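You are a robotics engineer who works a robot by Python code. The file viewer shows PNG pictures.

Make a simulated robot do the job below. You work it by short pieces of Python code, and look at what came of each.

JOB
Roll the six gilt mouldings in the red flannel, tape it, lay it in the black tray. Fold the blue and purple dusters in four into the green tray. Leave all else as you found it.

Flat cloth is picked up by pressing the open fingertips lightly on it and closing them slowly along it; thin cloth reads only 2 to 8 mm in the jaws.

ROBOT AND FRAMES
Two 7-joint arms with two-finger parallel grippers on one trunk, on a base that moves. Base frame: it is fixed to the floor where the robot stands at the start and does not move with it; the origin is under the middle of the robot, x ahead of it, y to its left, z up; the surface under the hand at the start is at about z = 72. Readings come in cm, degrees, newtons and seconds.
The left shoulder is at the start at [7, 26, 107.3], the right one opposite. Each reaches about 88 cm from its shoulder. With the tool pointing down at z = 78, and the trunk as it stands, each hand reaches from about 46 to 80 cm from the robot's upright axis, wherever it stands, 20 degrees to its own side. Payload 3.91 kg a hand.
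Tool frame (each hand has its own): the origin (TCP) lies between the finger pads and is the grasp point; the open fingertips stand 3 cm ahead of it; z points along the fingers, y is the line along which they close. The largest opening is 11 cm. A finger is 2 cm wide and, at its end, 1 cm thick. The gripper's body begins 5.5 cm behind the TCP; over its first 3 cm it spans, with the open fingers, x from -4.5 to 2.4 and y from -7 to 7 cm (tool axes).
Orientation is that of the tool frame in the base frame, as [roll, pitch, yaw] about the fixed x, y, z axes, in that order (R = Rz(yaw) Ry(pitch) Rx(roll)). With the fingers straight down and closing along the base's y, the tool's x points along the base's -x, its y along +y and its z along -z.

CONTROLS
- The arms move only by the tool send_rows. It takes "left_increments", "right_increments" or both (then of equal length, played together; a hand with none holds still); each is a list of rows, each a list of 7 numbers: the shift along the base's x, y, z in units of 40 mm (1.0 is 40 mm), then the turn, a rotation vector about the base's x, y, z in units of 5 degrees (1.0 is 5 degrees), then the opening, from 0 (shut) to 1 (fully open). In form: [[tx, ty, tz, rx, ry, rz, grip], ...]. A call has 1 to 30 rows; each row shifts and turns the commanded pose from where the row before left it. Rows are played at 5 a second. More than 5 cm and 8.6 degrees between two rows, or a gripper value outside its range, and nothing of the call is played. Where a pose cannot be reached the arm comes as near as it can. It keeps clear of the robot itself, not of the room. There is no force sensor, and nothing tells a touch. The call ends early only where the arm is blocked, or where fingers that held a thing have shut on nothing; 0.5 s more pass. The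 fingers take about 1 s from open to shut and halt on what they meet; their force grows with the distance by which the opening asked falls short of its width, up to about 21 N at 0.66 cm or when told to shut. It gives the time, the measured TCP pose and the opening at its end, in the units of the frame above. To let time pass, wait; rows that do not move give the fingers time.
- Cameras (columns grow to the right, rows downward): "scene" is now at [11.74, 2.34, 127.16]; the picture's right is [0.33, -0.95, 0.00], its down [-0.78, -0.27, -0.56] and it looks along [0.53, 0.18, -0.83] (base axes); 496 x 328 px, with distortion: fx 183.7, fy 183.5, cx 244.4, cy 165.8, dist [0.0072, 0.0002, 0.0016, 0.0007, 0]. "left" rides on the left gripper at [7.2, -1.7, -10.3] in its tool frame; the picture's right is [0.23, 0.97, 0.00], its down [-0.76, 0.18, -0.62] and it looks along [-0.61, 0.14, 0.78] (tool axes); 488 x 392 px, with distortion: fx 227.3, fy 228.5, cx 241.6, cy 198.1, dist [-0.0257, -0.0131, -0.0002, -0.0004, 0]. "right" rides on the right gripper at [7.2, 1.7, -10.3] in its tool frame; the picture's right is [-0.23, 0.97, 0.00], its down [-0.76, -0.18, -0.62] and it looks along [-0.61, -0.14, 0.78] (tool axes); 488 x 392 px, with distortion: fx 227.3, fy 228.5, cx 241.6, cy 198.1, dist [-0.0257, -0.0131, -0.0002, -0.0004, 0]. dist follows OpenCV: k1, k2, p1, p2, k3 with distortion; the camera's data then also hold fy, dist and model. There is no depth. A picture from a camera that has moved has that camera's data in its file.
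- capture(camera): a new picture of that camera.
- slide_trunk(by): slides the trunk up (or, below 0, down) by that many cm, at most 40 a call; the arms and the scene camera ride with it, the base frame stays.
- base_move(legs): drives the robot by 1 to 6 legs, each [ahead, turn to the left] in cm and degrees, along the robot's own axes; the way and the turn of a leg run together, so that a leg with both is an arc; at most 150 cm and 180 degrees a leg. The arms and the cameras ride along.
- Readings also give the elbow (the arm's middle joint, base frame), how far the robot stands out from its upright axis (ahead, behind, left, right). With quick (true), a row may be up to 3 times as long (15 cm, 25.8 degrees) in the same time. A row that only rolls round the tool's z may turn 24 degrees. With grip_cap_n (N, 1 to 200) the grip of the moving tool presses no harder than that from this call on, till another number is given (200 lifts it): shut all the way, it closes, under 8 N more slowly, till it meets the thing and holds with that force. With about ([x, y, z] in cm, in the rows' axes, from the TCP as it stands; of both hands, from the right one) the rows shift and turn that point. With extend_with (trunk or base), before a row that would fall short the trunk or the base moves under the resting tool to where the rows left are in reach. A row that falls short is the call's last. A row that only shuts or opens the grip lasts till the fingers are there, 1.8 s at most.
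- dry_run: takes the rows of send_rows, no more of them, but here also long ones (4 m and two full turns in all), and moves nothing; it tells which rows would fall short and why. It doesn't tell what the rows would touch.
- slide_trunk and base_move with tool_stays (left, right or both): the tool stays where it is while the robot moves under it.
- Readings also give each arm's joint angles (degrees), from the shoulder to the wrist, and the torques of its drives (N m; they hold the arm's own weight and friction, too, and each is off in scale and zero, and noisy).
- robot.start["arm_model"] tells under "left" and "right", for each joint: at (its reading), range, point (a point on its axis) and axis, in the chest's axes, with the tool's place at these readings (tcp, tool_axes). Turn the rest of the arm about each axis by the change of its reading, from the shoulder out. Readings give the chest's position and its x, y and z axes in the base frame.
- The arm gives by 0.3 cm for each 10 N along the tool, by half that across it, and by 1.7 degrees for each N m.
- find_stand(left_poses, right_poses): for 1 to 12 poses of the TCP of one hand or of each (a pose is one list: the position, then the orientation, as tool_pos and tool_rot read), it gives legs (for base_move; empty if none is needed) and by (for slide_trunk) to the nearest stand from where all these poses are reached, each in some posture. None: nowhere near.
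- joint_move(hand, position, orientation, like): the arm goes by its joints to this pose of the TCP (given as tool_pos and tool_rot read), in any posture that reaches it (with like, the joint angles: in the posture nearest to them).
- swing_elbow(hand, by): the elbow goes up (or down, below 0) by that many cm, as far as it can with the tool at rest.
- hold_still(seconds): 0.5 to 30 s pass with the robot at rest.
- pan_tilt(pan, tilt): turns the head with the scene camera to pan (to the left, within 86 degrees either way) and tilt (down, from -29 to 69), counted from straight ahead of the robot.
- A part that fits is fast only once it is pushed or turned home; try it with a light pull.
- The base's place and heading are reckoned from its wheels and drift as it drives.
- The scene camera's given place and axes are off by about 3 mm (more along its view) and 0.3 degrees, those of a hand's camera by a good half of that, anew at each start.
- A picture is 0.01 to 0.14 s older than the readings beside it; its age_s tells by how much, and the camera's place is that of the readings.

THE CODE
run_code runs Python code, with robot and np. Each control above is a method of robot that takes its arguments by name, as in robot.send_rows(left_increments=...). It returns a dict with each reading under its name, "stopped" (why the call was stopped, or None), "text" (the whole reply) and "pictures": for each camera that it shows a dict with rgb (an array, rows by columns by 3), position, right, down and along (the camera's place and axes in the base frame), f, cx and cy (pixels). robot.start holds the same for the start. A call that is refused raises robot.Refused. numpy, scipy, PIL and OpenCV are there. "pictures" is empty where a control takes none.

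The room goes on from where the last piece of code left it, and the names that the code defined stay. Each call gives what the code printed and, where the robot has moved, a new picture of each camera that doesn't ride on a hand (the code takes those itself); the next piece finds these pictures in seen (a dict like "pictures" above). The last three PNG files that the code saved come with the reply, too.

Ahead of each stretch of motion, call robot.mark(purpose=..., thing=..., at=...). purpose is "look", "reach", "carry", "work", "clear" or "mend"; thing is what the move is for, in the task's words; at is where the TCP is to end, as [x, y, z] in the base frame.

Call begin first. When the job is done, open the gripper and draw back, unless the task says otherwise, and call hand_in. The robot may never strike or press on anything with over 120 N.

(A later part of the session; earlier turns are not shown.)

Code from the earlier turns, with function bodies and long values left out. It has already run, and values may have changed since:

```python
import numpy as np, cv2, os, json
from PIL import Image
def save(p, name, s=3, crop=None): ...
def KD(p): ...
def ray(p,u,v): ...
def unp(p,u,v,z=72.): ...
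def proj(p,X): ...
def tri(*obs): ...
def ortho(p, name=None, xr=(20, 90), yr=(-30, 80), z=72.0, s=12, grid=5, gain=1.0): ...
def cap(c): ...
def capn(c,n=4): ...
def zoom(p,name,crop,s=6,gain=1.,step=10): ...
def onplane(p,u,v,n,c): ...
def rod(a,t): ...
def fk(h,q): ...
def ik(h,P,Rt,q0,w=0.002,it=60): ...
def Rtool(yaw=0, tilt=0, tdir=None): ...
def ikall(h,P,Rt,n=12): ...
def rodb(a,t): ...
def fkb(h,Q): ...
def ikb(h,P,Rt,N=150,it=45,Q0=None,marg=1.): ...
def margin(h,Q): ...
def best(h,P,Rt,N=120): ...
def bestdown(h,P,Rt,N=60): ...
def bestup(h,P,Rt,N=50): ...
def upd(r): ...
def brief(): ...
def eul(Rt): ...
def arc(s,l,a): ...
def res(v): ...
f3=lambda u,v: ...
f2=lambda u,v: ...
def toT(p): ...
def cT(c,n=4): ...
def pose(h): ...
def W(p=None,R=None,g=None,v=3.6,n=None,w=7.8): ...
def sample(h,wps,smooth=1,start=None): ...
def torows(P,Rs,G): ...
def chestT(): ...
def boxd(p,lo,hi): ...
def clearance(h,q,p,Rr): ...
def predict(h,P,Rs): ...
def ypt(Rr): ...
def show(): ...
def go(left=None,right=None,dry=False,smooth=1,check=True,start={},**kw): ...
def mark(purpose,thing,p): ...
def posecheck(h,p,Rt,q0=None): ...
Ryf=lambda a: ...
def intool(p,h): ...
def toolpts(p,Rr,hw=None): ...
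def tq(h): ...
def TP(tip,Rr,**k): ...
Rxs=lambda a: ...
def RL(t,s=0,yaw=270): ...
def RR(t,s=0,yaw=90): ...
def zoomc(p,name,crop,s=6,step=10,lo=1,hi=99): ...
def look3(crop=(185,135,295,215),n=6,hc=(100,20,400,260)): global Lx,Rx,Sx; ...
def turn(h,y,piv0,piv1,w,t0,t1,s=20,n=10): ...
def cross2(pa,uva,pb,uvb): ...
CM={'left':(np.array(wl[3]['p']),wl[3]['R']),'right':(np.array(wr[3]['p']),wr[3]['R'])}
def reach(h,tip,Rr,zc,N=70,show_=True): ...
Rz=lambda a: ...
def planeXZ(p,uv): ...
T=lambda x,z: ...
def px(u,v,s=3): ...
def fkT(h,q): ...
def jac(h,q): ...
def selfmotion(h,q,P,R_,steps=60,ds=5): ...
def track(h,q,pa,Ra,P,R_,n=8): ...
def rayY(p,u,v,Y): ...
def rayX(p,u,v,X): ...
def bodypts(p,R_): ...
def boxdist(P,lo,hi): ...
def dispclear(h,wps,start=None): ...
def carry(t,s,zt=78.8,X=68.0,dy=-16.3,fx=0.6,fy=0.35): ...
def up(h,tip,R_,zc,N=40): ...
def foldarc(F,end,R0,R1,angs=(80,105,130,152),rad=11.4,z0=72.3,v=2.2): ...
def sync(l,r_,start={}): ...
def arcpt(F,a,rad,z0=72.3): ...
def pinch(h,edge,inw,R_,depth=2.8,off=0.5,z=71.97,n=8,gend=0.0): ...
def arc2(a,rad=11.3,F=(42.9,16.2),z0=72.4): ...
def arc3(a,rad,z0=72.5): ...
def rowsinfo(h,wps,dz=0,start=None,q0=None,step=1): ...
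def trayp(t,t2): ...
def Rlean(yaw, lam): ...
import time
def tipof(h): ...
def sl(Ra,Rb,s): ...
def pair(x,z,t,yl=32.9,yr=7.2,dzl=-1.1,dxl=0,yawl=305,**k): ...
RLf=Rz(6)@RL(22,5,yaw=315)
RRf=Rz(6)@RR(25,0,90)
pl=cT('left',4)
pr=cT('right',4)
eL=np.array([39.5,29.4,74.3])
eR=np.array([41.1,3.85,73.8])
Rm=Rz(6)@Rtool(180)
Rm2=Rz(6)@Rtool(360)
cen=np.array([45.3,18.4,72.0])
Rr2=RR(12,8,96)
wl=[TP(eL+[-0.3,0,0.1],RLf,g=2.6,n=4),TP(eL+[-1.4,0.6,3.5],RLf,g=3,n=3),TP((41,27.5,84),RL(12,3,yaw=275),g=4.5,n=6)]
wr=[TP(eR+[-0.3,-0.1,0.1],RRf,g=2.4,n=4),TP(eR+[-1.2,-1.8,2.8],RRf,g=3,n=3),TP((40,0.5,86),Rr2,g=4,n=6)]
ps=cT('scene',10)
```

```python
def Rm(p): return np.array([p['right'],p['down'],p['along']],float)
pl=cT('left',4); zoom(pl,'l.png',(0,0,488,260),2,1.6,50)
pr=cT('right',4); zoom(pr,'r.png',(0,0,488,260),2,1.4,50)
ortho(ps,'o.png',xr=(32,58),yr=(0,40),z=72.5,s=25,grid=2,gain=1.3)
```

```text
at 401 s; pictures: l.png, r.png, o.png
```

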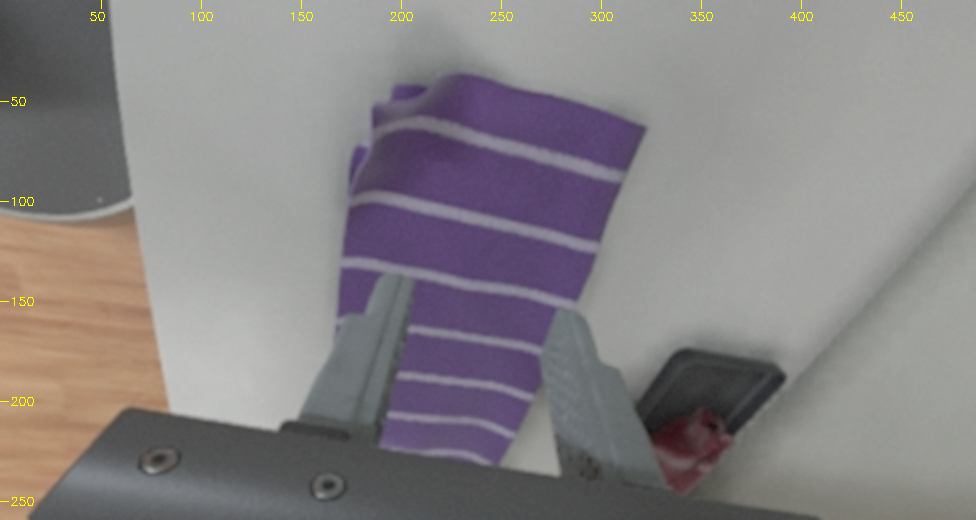

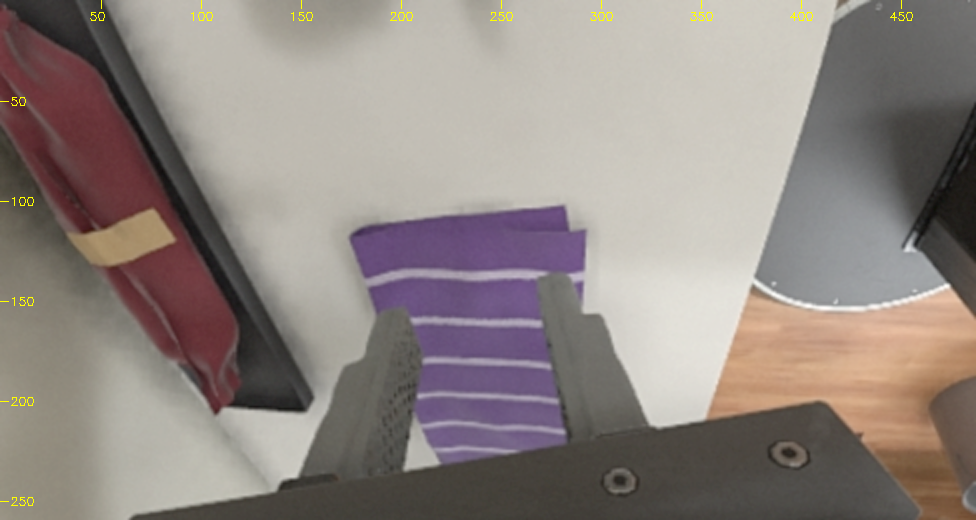

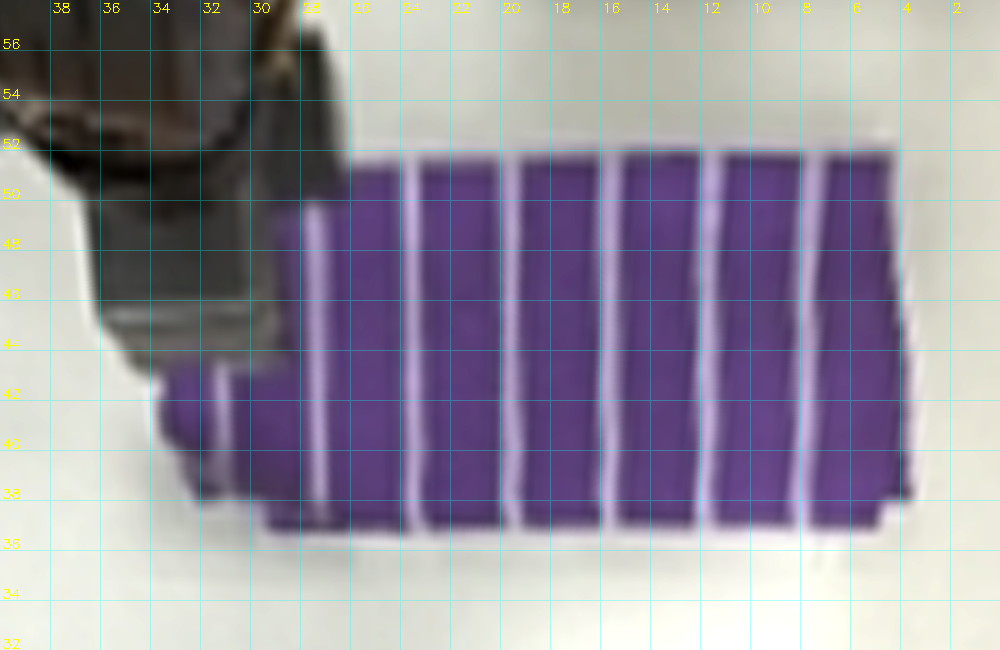

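```python
pl=cT('left',10); zoom(pl,'l.png',(155,20,265,130),9,2.0,10)
ps=cT('scene',16); zoom(ps,'s.png',(200,185,235,215),28,1.6,2)
ortho(pl,'o.png',xr=(32,56),yr=(10,40),z=72.6,s=30,grid=2,gain=1.6)
```

```text
at 401 s; pictures: l.png, s.png, o.png
```

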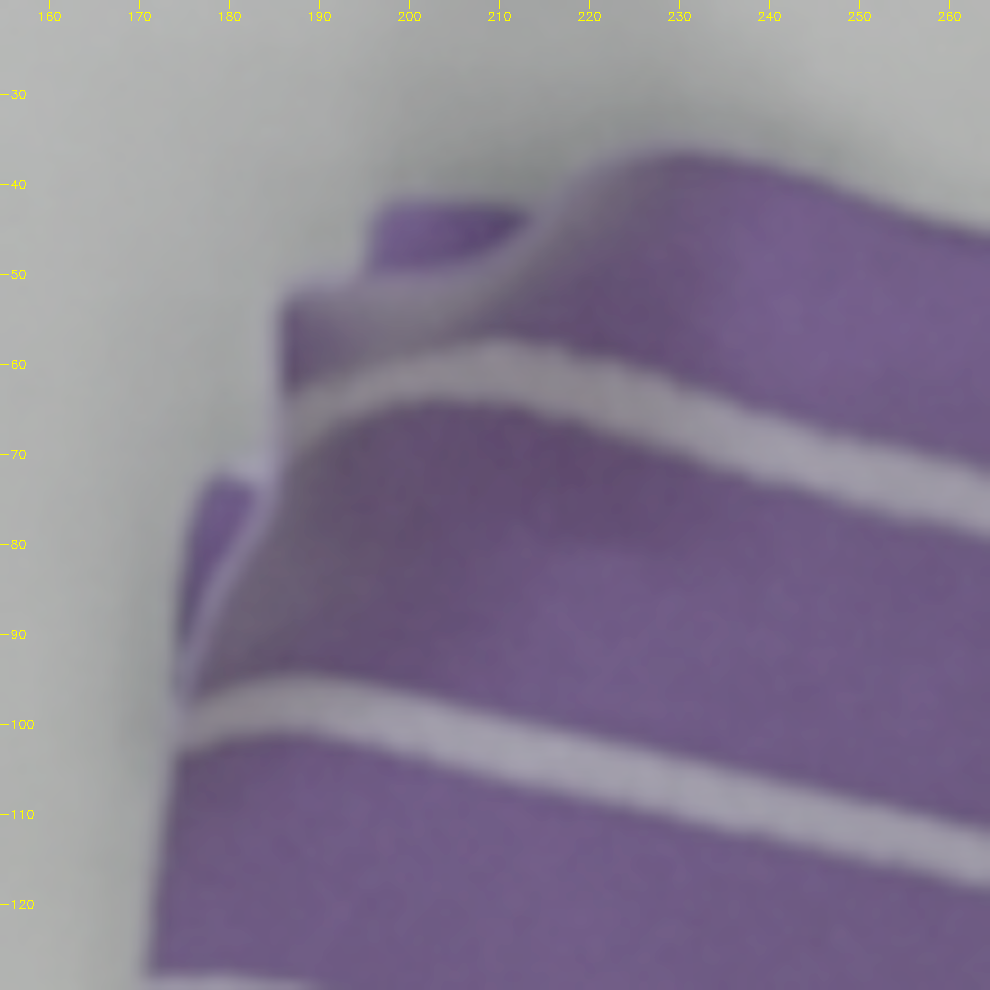

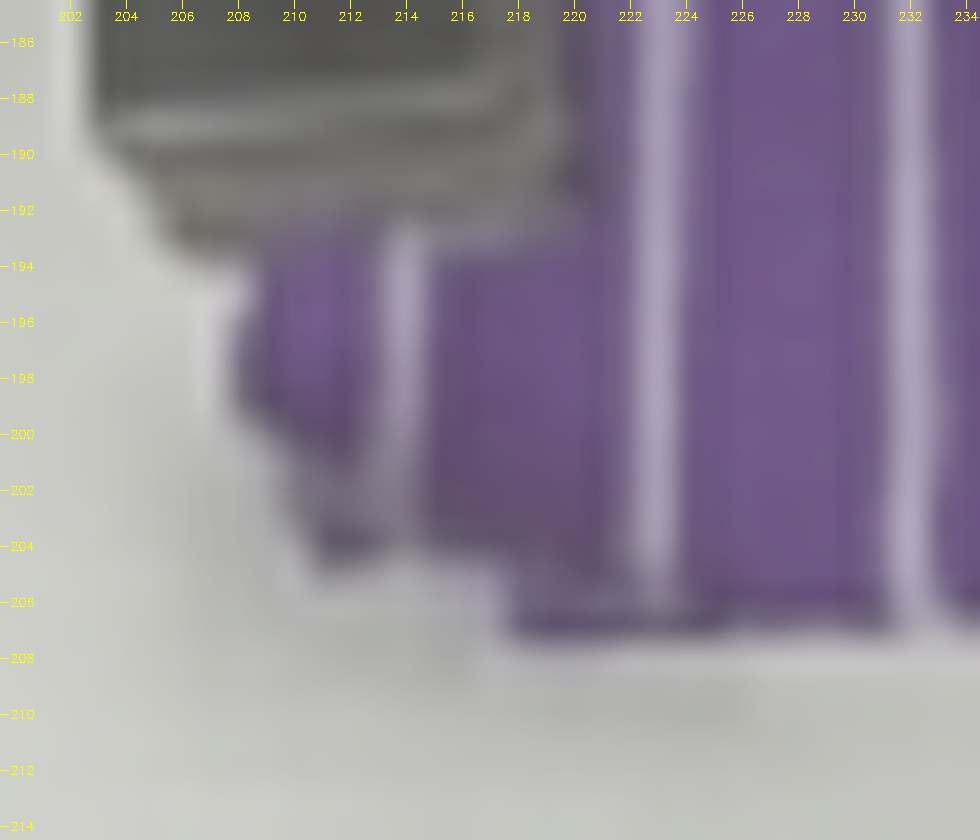

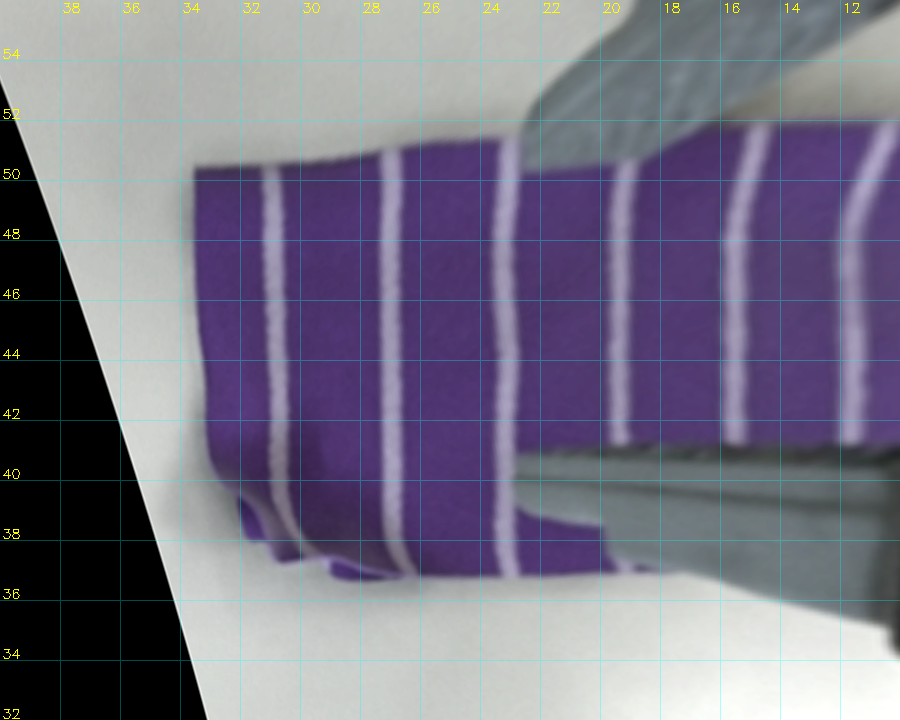

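```python
Rc_=Rtool(181)
cen=np.array([44.7,18.45,72.05])
wl=[TP((43.5,22,80.5),RL(5,0,yaw=215),g=5.6),TP(cen+[0,0,3.0],Rc_,g=5.6,v=2.2),TP(cen+[0,0,1.0],Rc_,g=5.6,v=1.5),TP(cen,Rc_,g=5.6,v=0.6)]
rowsinfo('left',wl,step=3)
go(left=wl,dry=True)
```

```text
0 [41.1 27.8 83.9] [  90   13 -114  115  -68  -23  107] 0.0 {}
3 [42.  25.6 82.6] [  89   10 -115  108  -65  -17   80] 0.0 {}
6 [42.9 23.4 81.3] [  90    5 -117  100  -62  -12   56] 0.0 {}
9 [43.7 21.3 79.4] [  89    0 -121   91  -59   -6   31] 0.0 {}
12 [44.5 19.1 76.1] [  87   -6 -126   80  -54    1    8] 0.0 {'shelfL': np.float64(5.9)}
15 [44.7 18.4 73.2] [  84   -8 -129   74  -51    4   -1] 0.0 {}
rows {'left': 17}
 pred left err 0.0 margin 14 {'shelfL': 5.7, 'tray': 8.0} q [82, -9, -130, 72, -51, 4, -2]
every row is in reach
at 401 s; pictures: scene
```

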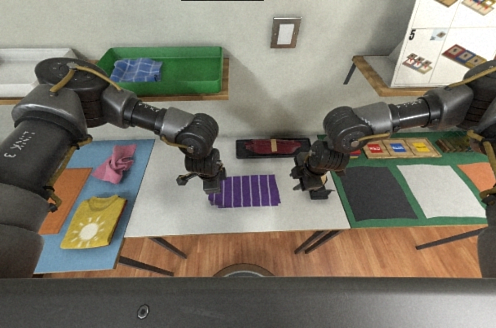

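```python
mark('reach','purple duster: middle of the strip',cen+[0,0,3])
go(left=wl)
CM['left']=(cen-3*Rc_[:,2],Rc_); print('give',(pose('left')[0]-CM['left'][0]).round(2))
pr0=cT('right',4); ps0=cT('scene',8)
go(left=[TP(cen,Rc_,g=3.2,n=6)],smooth=0,start={'left':CM['left']})
pr=cT('right',4); ps=cT('scene',8)
a=zoom(pr0,'x.png',(150,90,320,230),4,1.4,20); b=zoom(pr,'x.png',(150,90,320,230),4,1.4,20)
Image.fromarray(np.hstack([a,b])).save('r.png')
a=zoom(ps0,'x.png',(195,160,295,220),9,1.4,5); b=zoom(ps,'x.png',(195,160,295,220),9,1.4,5)
Image.fromarray(np.vstack([a,b])).save('s.png')
pl=cT('left',4); zoom(pl,'l.png',(0,0,488,260),2,1.6,50)
```

```text
t 405.0 stopped None chest z 123.39
  left [44.73 18.39 75.24] yaw/tilt/dir (181.1, 0.2, -115) w 5.51 q [80, -8, -126, 71, -54, 2, -5] tq [20.89, -2.09, 4.47, -0.83, 0.12] {}
  right [39.33 -0.07 88.87] yaw/tilt/dir (96.9, 14.7, 33) w 4.11 q [95, 32, -118, 124, -57, -22, 77] tq [16.3, -0.4, 6.82, 1.76, 0.35] {}
give [ 0.03 -0.06  0.19]
t 406.8 stopped None chest z 123.38
  left [44.74 18.38 75.24] yaw/tilt/dir (181.1, 0.2, -25) w 3.11 q [80, -8, -126, 71, -54, 1, -5] tq [21.07, -1.87, 4.48, -0.97, 0.03] {}
  right [39.37 -0.08 88.86] yaw/tilt/dir (96.9, 14.7, 33) w 4.11 q [95, 32, -118, 124, -57, -22, 77] tq [16.71, -0.65, 7.51, 2.13, 0.31] {}
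at 407 s; pictures: scene, x.png, s.png, l.png
```

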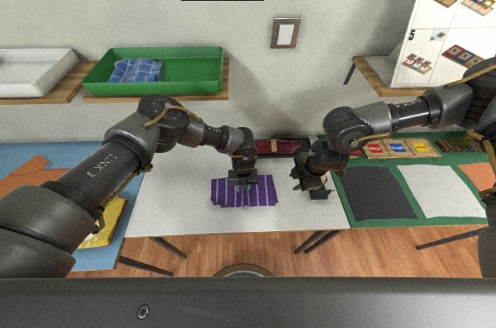

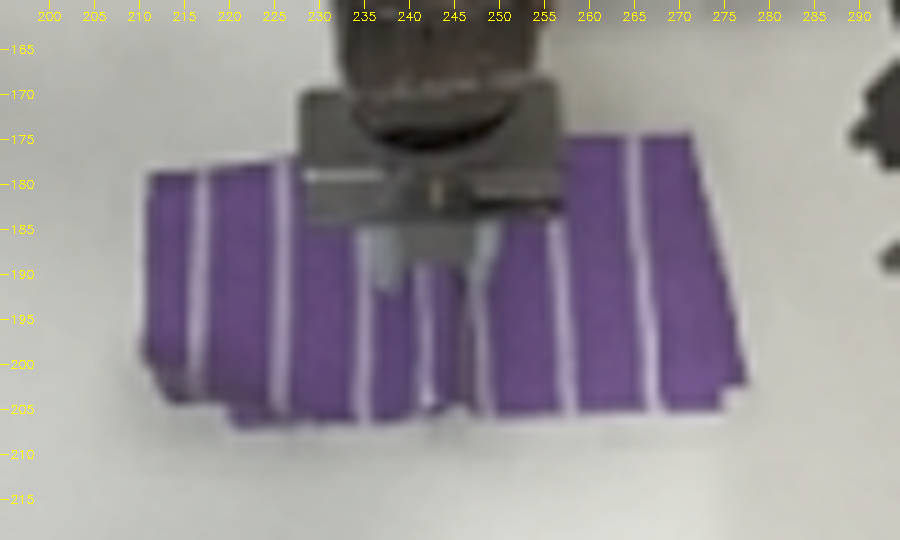

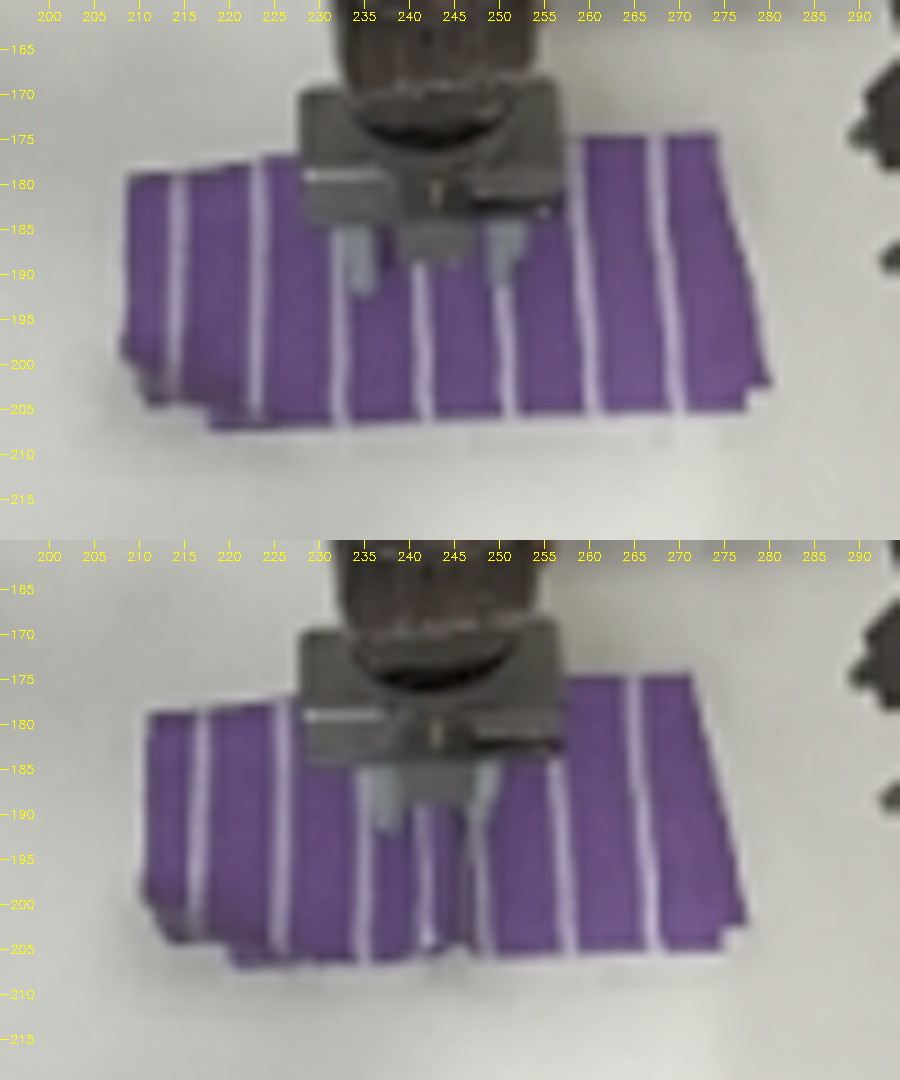

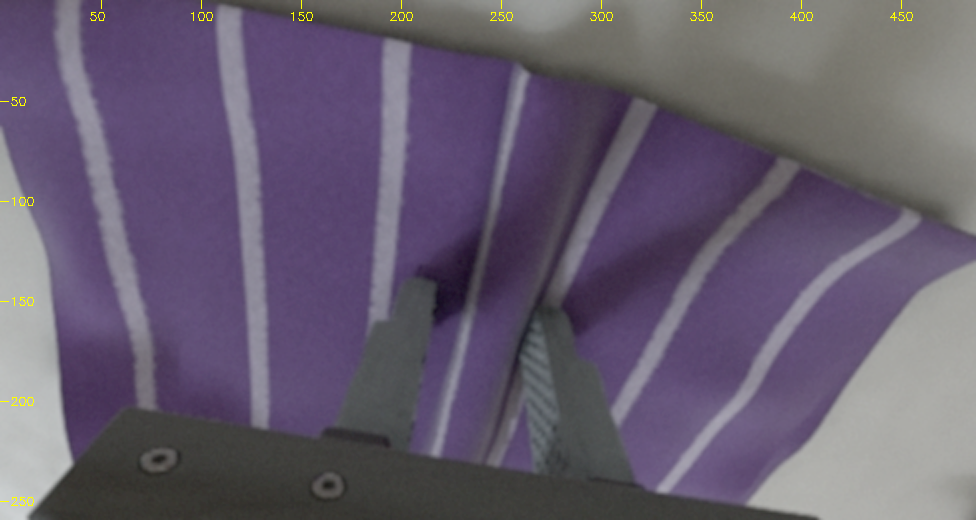

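```python
go(left=[TP(cen,Rc_,g=0.5,n=7),TP(cen,Rc_,g=0,n=2)],smooth=0,start={'left':CM['left']})
ps=cT('scene',8); zoom(ps,'s.png',(195,160,295,220),9,1.4,5)
pl=cT('left',4); zoom(pl,'l.png',(0,0,488,260),2,1.6,50)
# plan the lift and the way to the tray
Rl=RL(6,0,yaw=180)
wp=[TP(cen+[0,0.5,6],Rc_,v=1.6),TP((44.5,21,92),Rl,v=2.4),TP((44,22,108),RL(10,0,yaw=180),v=3)]
rowsinfo('left',wp,step=2,start=CM['left'])
go(left=wp,dry=True,start={'left':CM['left']})
```

```text
t 409.7 stopped None chest z 123.38
  left [44.73 18.38 75.24] yaw/tilt/dir (181.0, 0.3, -44) w 1.07 q [80, -8, -126, 71, -54, 1, -5] tq [21.39, -0.97, 4.18, -0.24, -0.26] {}
  right [39.37 -0.09 88.86] yaw/tilt/dir (96.9, 14.7, 33) w 4.11 q [95, 32, -118, 124, -57, -22, 77] tq [16.8, -0.35, 7.56, 1.76, 0.32] {}
0 [44.7 18.4 72. ] [  80   -8 -126   71  -54    1   -5] 0.0 {}
2 [44.7 18.7 75. ] [  84   -6 -124   76  -56    2   -3] 0.0 {'shelfL': np.float64(5.9)}
4 [44.7 19.  78.3] [  87   -4 -122   81  -58    2    0] 0.0 {'shelfL': np.float64(4.8)}
6 [44.6 19.6 82.7] [  93   -2 -119   88  -61    1    3] 0.0 {'shelfL': np.float64(5.2)}
8 [44.6 20.3 87.3] [  98    0 -116   95  -64    2    7] 0.0 {'shelfL': np.float64(5.5)}
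10 [44.5 21.  92.1] [ 103    2 -114  101  -66    3   10] 0.0 {'shelfL': np.float64(1.5), 'tray': np.float64(3.8)}
12 [44.3 21.3 97.3] [ 109    3 -110  104  -69    7   12] 0.0 {'shelfL': np.float64(1.4), 'tray': np.float64(3.2)}
14 [ 44.2  21.7 102.7] [ 115    5 -107  106  -71   11   13] 0.0 {'shelfL': np.float64(4.2), 'tray': np.float64(3.2)}
16 [ 44.  22. 108.] [ 121    6 -104  107  -73   16   13] 0.0 {'tray': np.float64(5.4)}
rows {'left': 16}
 pred left err 0.0 margin 10 {'shelfL': 1.4, 'tray': 3.0} q [121, 6, -104, 107, -73, 16, 13]
every row is in reach
at 410 s; pictures: scene, s.png, l.png
```

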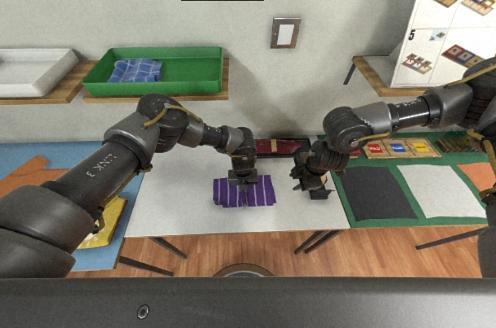

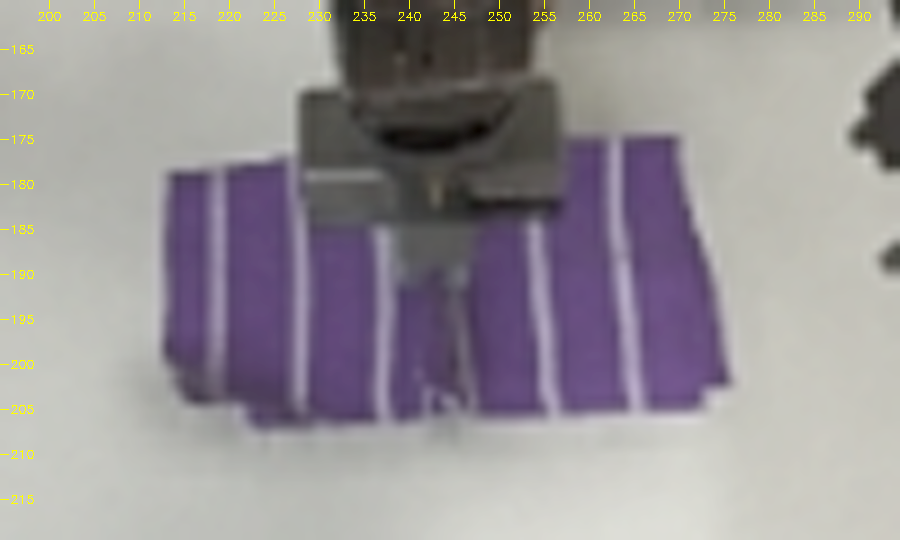

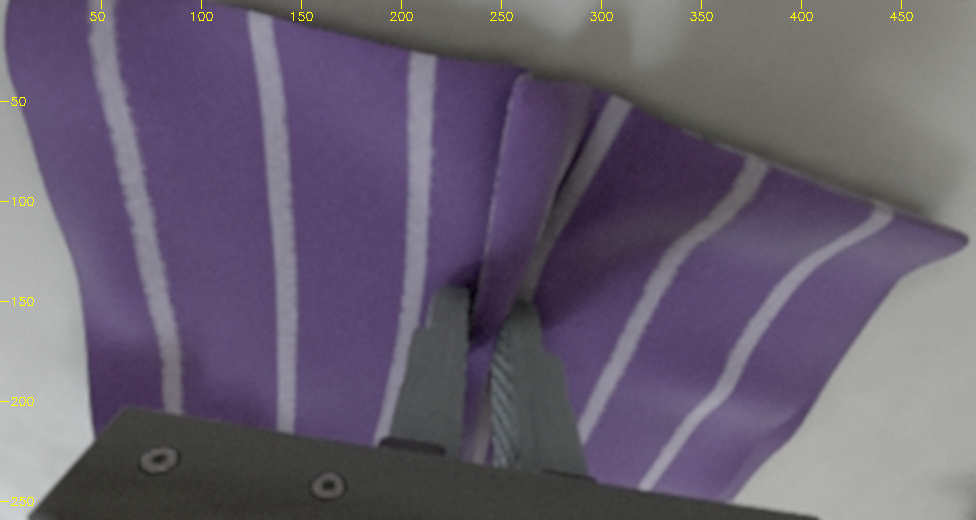

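```python
wp=[TP(cen+[-0.2,0.2,6],Rc_,v=1.5),TP((42.5,20,90),Rl,v=2.2),TP((42,21,96),RL(8,0,yaw=180),v=2.2)]
mark('work','purple duster: second fold, lifted by its middle',(41.6,21,99))
go(left=wp,start={'left':CM['left']})
time.sleep(0.8)
ps=cT('scene',8); zoom(ps,'s.png',(190,130,290,220),9,1.4,5)
pl=cT('left',4); zoom(pl,'l.png',(0,0,488,260),2,1.6,50)
pr=cT('right',4); zoom(pr,'r.png',(0,0,488,392),2,1.4,50)
```

```text
t 413.0 stopped None chest z 123.44
  left [41.6  21.02 98.93] yaw/tilt/dir (180.0, 7.8, -1) w 0.96 q [107, 2, -109, 109, -70, 3, 17] tq [22.53, 1.21, 7.1, -1.52, -0.26] {'shelfL': 4.0}
  right [39.4  -0.09 88.83] yaw/tilt/dir (96.9, 14.6, 33) w 4.11 q [95, 32, -118, 124, -57, -22, 77] tq [16.85, -0.7, 7.68, 1.95, 0.29] {}
at 415 s; pictures: scene, s.png, l.png, r.png
```

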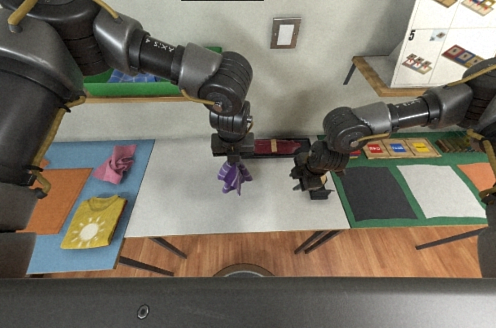

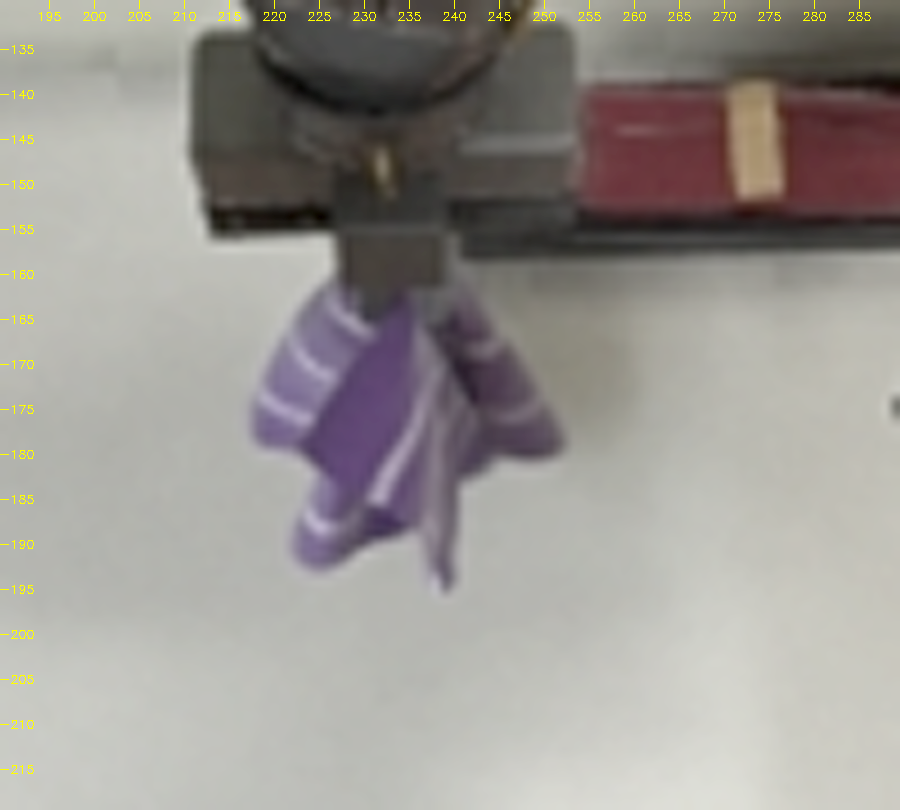

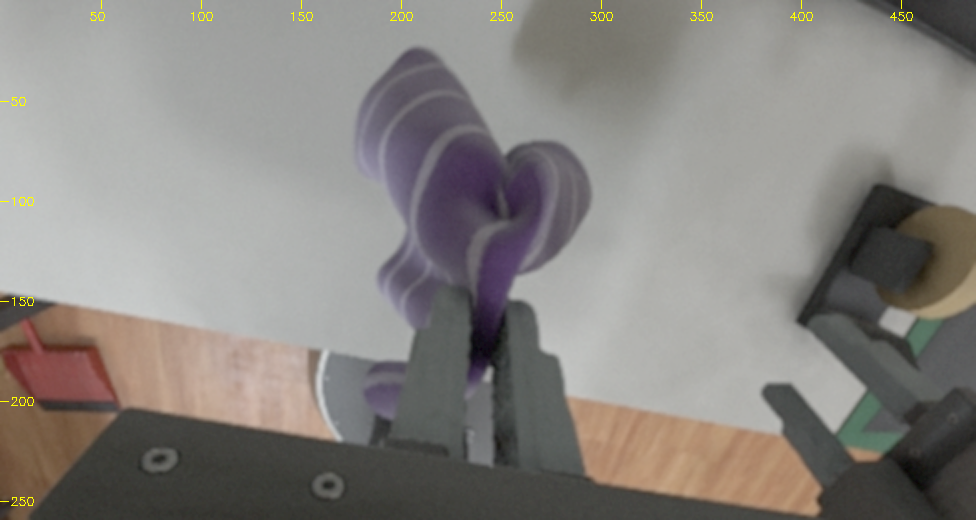

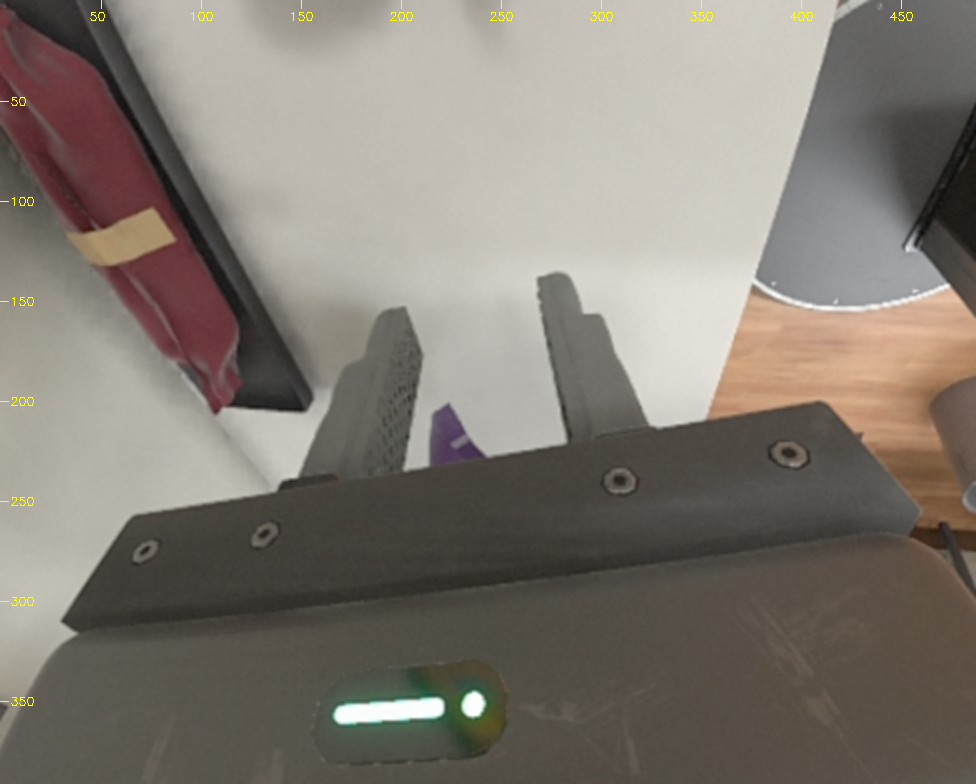

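```python
for x in (33,36):
  for lean in (10,16):
    wl=[TP((42,24,90),RL(0,lean,yaw=230)),TP((x,25.3,78),RL(0,lean,yaw=270)),TP((x,25.3,72.2),RL(0,lean,yaw=270))]
    wr=[TP((38,8,84),RR(0,lean,90)),TP((x,14.7,78),RR(0,lean,90)),TP((x,14.7,72.2),RR(0,lean,90))]
    wl,wr=sync(wl,wr); print(x,lean); go(wl,wr,dry=True)
wp=[TP((45,20.5,90),RL(2,0,yaw=110)),TP((46.5,20,84),Rtool(90)),TP((46.5,20,73),Rtool(90))]
rowsinfo('left',wp,step=3); go(left=wp,dry=True)
print(tri((pr,224,202),(ps,239,195)))
```

```text
33 10
rows {'left': 15, 'right': 15}
 pred left err 0.0 margin 14 {'shelfL': 2.3, 'tray': 4.5} q [71, 16, -114, 107, -56, -26, 87]
 pred right err 0.0 margin 20 {} q [75, 9, -120, 104, -51, -21, 87]
every row is in reach
33 16
rows {'left': 15, 'right': 15}
 pred left err 0.0 margin 14 {'shelfL': 2.3, 'tray': 4.2, 'table': 7.7} q [69, 21, -112, 108, -50, -26, 79]
 pred right err 0.0 margin 20 {'table': 7.7} q [73, 14, -118, 105, -45, -22, 80]
every row is in reach
36 10
rows {'left': 15, 'right': 15}
 pred left err 0.0 margin 14 {'shelfL': 2.3, 'tray': 4.5} q [72, 16, -113, 102, -55, -22, 83]
 pred right err 0.0 margin 20 {} q [76, 9, -119, 98, -50, -17, 83]
every row is in reach
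36 16
rows {'left': 15, 'right': 15}
 pred left err 0.0 margin 14 {'shelfL': 2.3, 'tray': 4.2, 'table': 7.7} q [70, 21, -111, 103, -49, -22, 76]
 pred right err 0.0 margin 20 {'table': 7.7} q [74, 14, -118, 100, -44, -17, 77]
every row is in reach
0 [42. 21. 96.] [ 107    3 -109  109  -70    3   17] 0.0 {'shelfL': np.float64(4.0), 'tray': np.float64(5.8)}
3 [42.9 20.8 94.2] [ 106    2 -112  105  -66    4   -7] 0.0 {'shelfL': np.float64(2.4), 'tray': np.float64(5.3)}
6 [43.8 20.7 92.4] [ 105    1 -116  101  -62    6  -31] 0.0 {'shelfL': np.float64(4.9)}
9 [44.7 20.5 90.6] [ 104    0 -120   97  -59    8  -54] 0.0 {'shelfL': np.float64(4.8)}
12 [46.  20.2 86. ] [ 101   -4 -126   89  -53   10  -78] 0.0 {'shelfL': np.float64(3.1), 'tray': np.float64(5.9)}
15 [46.5 20.  78.5] [  92   -7 -132   80  -49    9  -89] 0.0 {'shelfL': np.float64(3.6)}
rows {'left': 17}
 pred left err 0.0 margin 11 {'shelfL': 2.4, 'tray': 4.9} q [85, -9, -135, 72, -46, 8, -92]
every row is in reach
(array([46.18, 20.58, 70.58]), [2.87, 2.87])
at 415 s; pictures: scene
```

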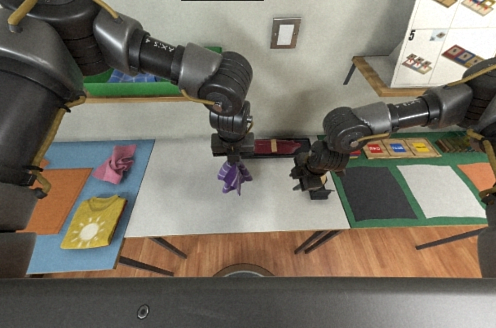

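```python
o,d=ray(pr,224,202); print([(o+d*(y-o[1])/d[1]).round(1) for y in (15,18,21,24)])
mark('mend','purple duster: set the strip down again, lengthwise',(46,20,90))
wp=[TP((44,20.6,92),RL(3,0,yaw=125),v=2),TP((46,20,87.3),Rtool(90),v=1.5,w=6)]
go(left=wp)
time.sleep(0.8)
ps=cT('scene',8); zoom(ps,'s.png',(195,140,295,220),9,1.4,5)
pl=cT('left',4); zoom(pl,'l.png',(100,0,400,260),3,1.6,20)
pr=cT('right',4); zoom(pr,'r.png',(130,120,330,260),5,1.4,10)
```

```text
[array([46.4, 15. , 76.7]), array([47.7, 18. , 74.1]), array([48.9, 21. , 71.5]), array([50.2, 24. , 68.9])]
t 418.6 stopped None chest z 123.38
  left [46.01 19.9  90.33] yaw/tilt/dir (89.8, 0.3, 180) w 0.26 q [103, -4, -127, 89, -52, 14, -84] tq [23.67, 2.0, 6.27, -1.63, -0.08] {'shelfL': 2.6}
  right [39.4  -0.1  88.83] yaw/tilt/dir (96.9, 14.6, 33) w 4.11 q [95, 32, -118, 124, -57, -22, 77] tq [17.12, -0.51, 7.33, 2.11, 0.39] {}
at 419 s; pictures: scene, s.png, l.png, r.png
```

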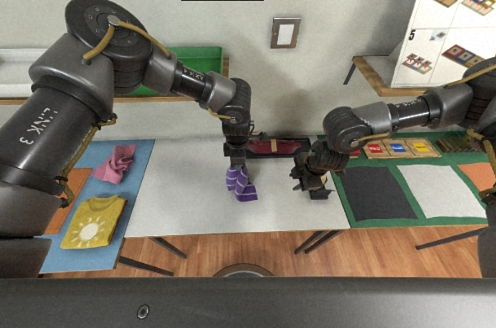

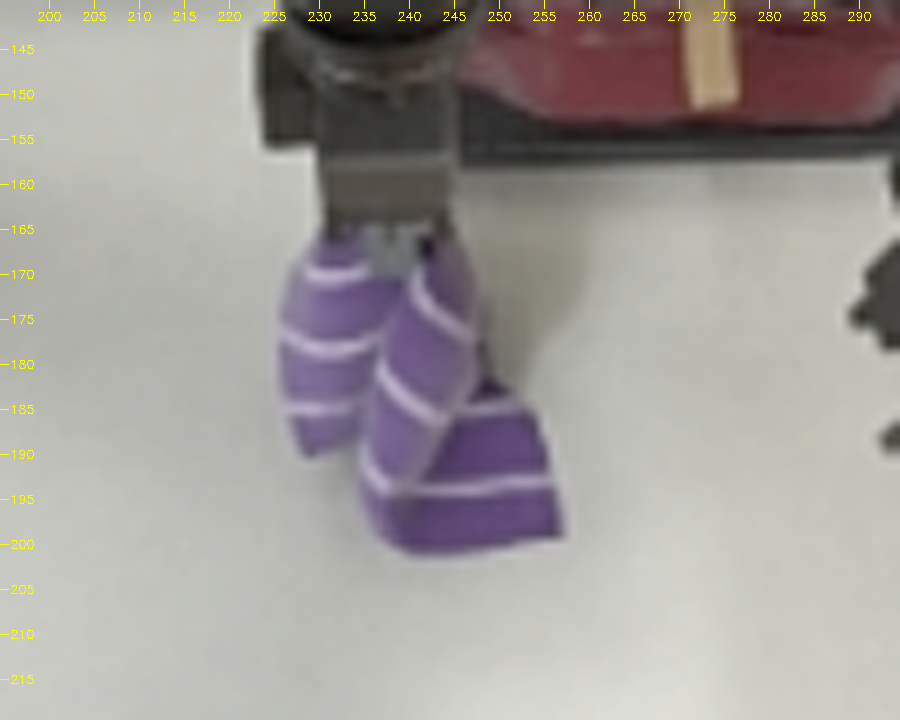

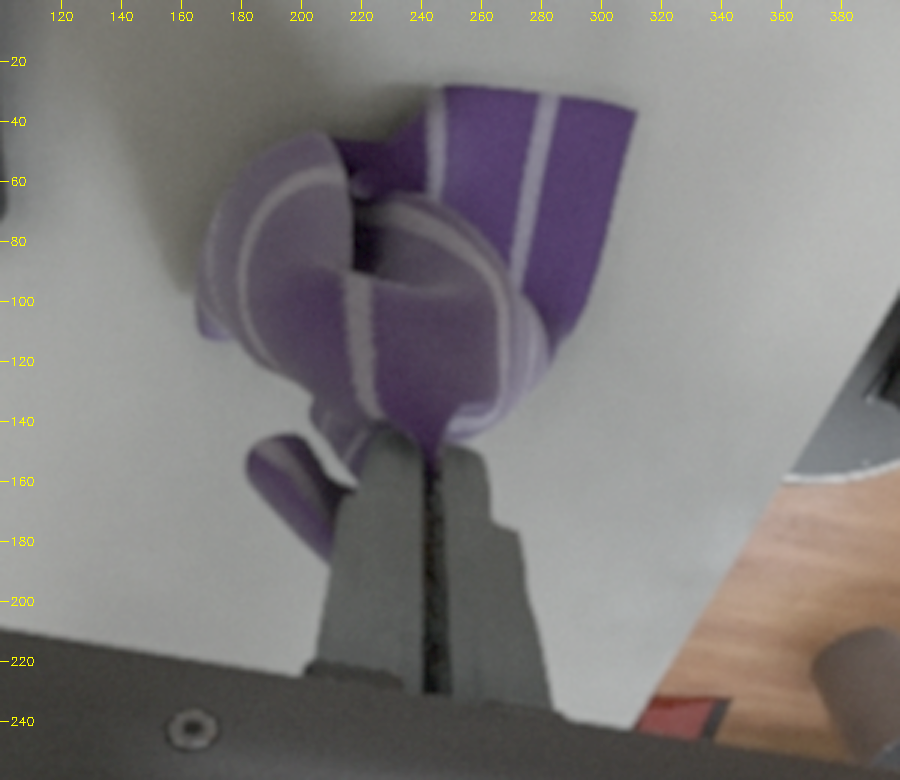

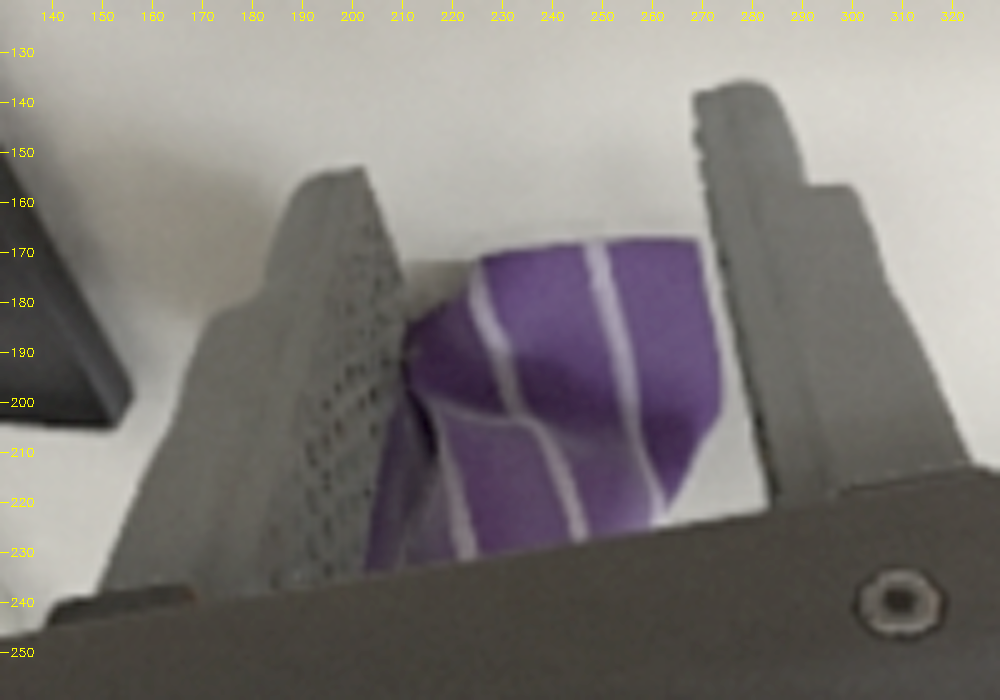

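```python
print(tri((pl,312,37),(pr,269,167.5)),tri((pl,312,37),(ps,257.2,199.2)))
print(tri((pl,247,28),(pr,226,171.5)),unp(pl,295,104,72.4))
Rq=RL(5,5,yaw=135)
wp=[TP((46,27,83),RL(3,3,yaw=112),v=2.4),TP((46,37,76.5),Rq,v=2.4),TP((46,38.5,75),Rq,v=1.5)]
wp2=[TP((46,39,75.5),Rq,g=3.5,n=4),TP((44,42,86),RL(8,15,yaw=180),g=3.5,v=3)]
rowsinfo('left',wp+wp2,step=3)
go(left=wp+wp2,dry=True)
```

```text
(array([40.25, 12.29, 72.  ]), [0.09, 0.09]) (array([40.14, 12.6 , 71.77]), [0.28, 0.28])
(array([46.97, 13.17, 72.14]), [0.01, 0.01]) [39.58 19.09 72.4 ]
0 [46.  19.9 87.3] [ 103   -4 -127   89  -52   14  -84] 0.0 {'shelfL': np.float64(2.6), 'tray': np.float64(5.4)}
3 [46.  25.2 84.1] [  99    5 -127   96  -51    3  -71] 0.0 {'shelfL': np.float64(3.5), 'tray': np.float64(5.1)}
6 [46.  30.3 80.8] [  95   13 -129  100  -48   -4  -64] 0.0 {'shelfL': np.float64(3.7), 'tray': np.float64(5.2)}
9 [46.  35.3 77.6] [  91   20 -130  100  -45   -9  -60] 0.0 {'shelfL': np.float64(4.1)}
12 [46.  38.3 75.2] [  89   24 -132   99  -42  -11  -62] 0.0 {'shelfL': np.float64(5.2)}
15 [46.  38.9 75.4] [  89   25 -132   99  -42  -10  -62] 0.0 {'shelfL': np.float64(5.1)}
18 [45.3 40.  79. ] [  92   32 -129  105  -43  -10  -49] 0.0 {'shelfL': np.float64(4.6)}
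21 [44.3 41.5 84.2] [  96   41 -125  114  -44   -9  -29] 0.0 {}
rows {'left': 22}
 pred left err 0.0 margin 15 {'shelfL': 2.6, 'tray': 4.8} q [98, 44, -124, 117, -45, -9, -22]
every row is in reach
at 419 s; pictures: scene
```

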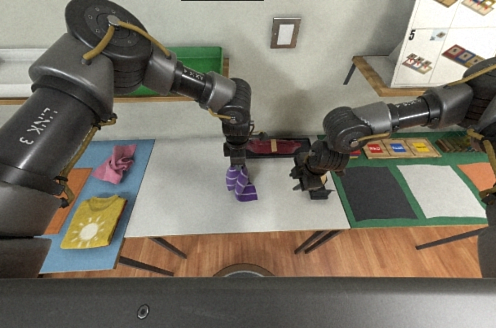

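```python
mark('mend','purple duster: lay it out after the lower layer slipped',(46,38.5,78))
go(left=wp+wp2)
ps=cT('scene',8); zoom(ps,'s.png',(175,150,285,225),9,1.4,5)
pl=cT('left',4); zoom(pl,'l.png',(0,0,488,260),2,1.6,50)
pr=cT('right',4); zoom(pr,'r.png',(130,120,330,260),5,1.4,10)
```

```text
t 424.1 stopped None chest z 123.28
  left [43.59 42.82 88.9 ] yaw/tilt/dir (179.2, 16.7, -61) w 3.51 q [93, 46, -116, 117, -51, -11, -23] tq [20.48, -1.64, 6.89, 0.42, 0.48] {}
  right [39.4  -0.07 88.82] yaw/tilt/dir (96.9, 14.6, 33) w 4.11 q [95, 32, -118, 124, -57, -22, 78] tq [17.21, -0.99, 7.64, 2.27, 0.21] {}
at 424 s; pictures: scene, s.png, l.png, r.png
```

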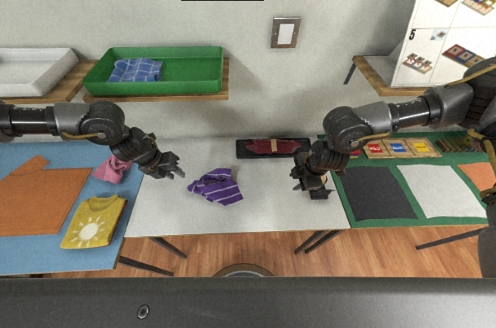

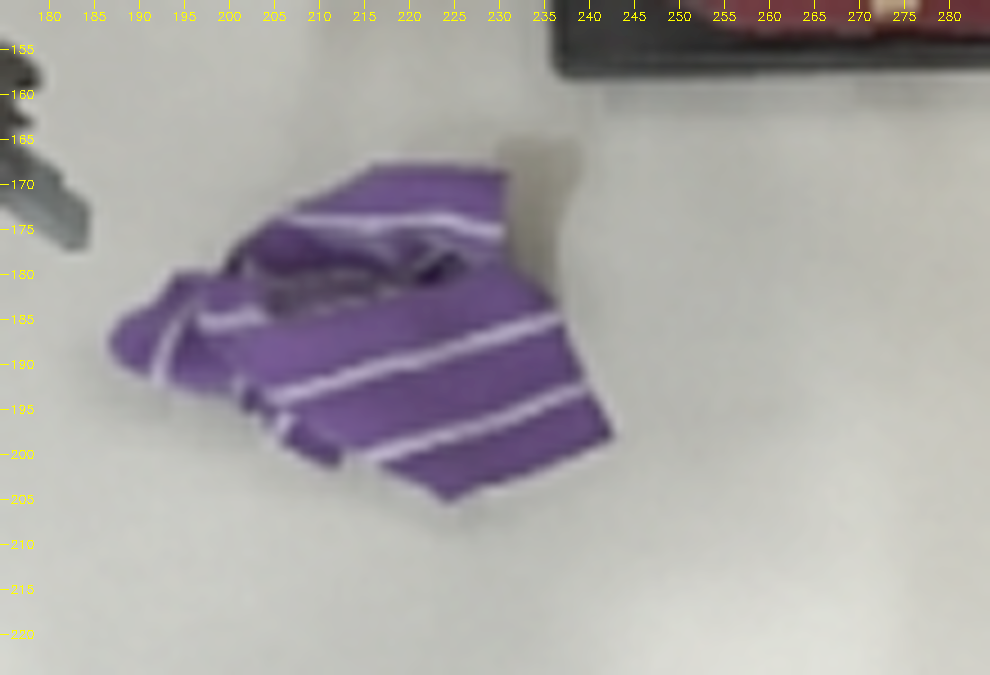

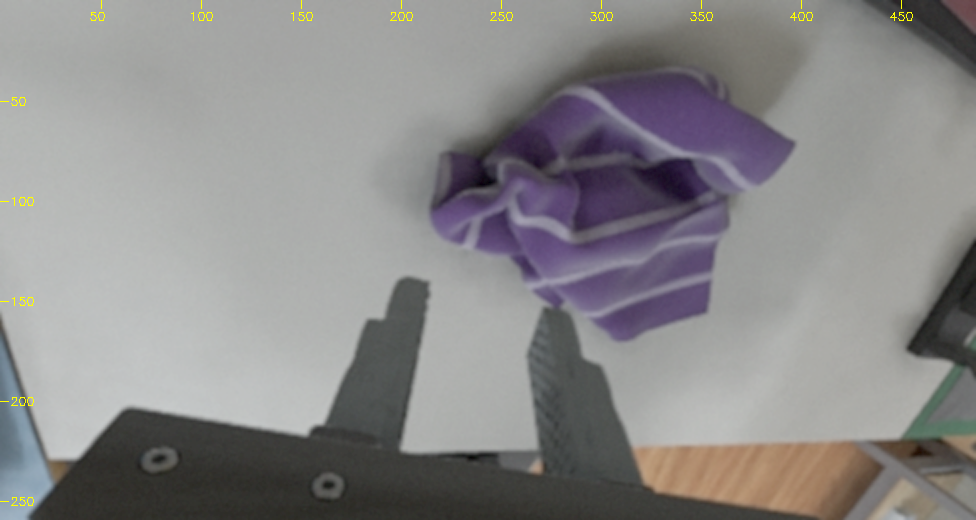

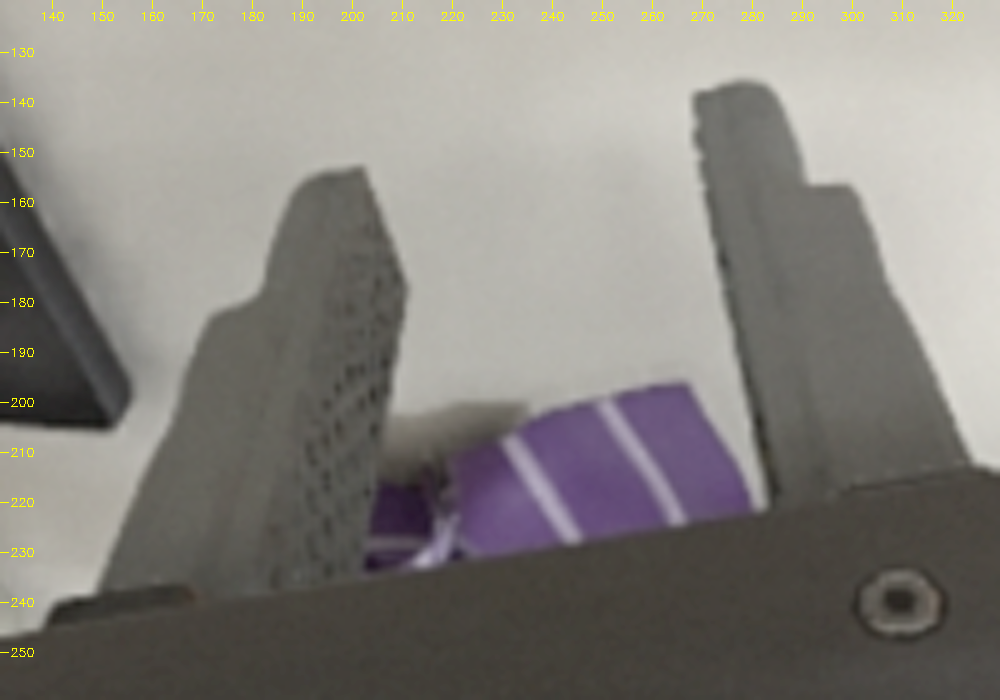

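```python
ps=cT('scene',16); zoom(ps,'s.png',(180,158,250,212),14,1.6,5)
pl=cT('left',10); zoom(pl,'l.png',(205,20,410,180),5,1.9,10)
print('A',tri((pl,353,156),(ps,242.7,198)),tri((pl,353,156),(pr,267,196.5)))
print('B',tri((pl,397,72),(ps,231,169)))
print('B s1',tri((pl,376,93),(ps,230.3,175.2)))
print('A s',tri((pl,355,139),(ps,239.7,192.3)),tri((pl,360,118),(ps,236.7,184.6)))
print(tri((pl,310,169),(ps,224.5,205.3)))
```

```text
A (array([40.78, 18.9 , 72.32]), [0.18, 0.18]) (array([40.82, 18.36, 71.97]), [0.04, 0.04])
B (array([52.22, 23.58, 77.58]), [0.26, 0.26])
B s1 (array([49.8 , 23.93, 76.35]), [0.22, 0.22])
A s (array([43.42, 20.1 , 72.44]), [0.18, 0.18]) (array([46.62, 21.42, 73.2 ]), [0.0, 0.0])
(array([37.93, 26.24, 72.47]), [0.45, 0.45])
at 424 s; pictures: s.png, l.png
```

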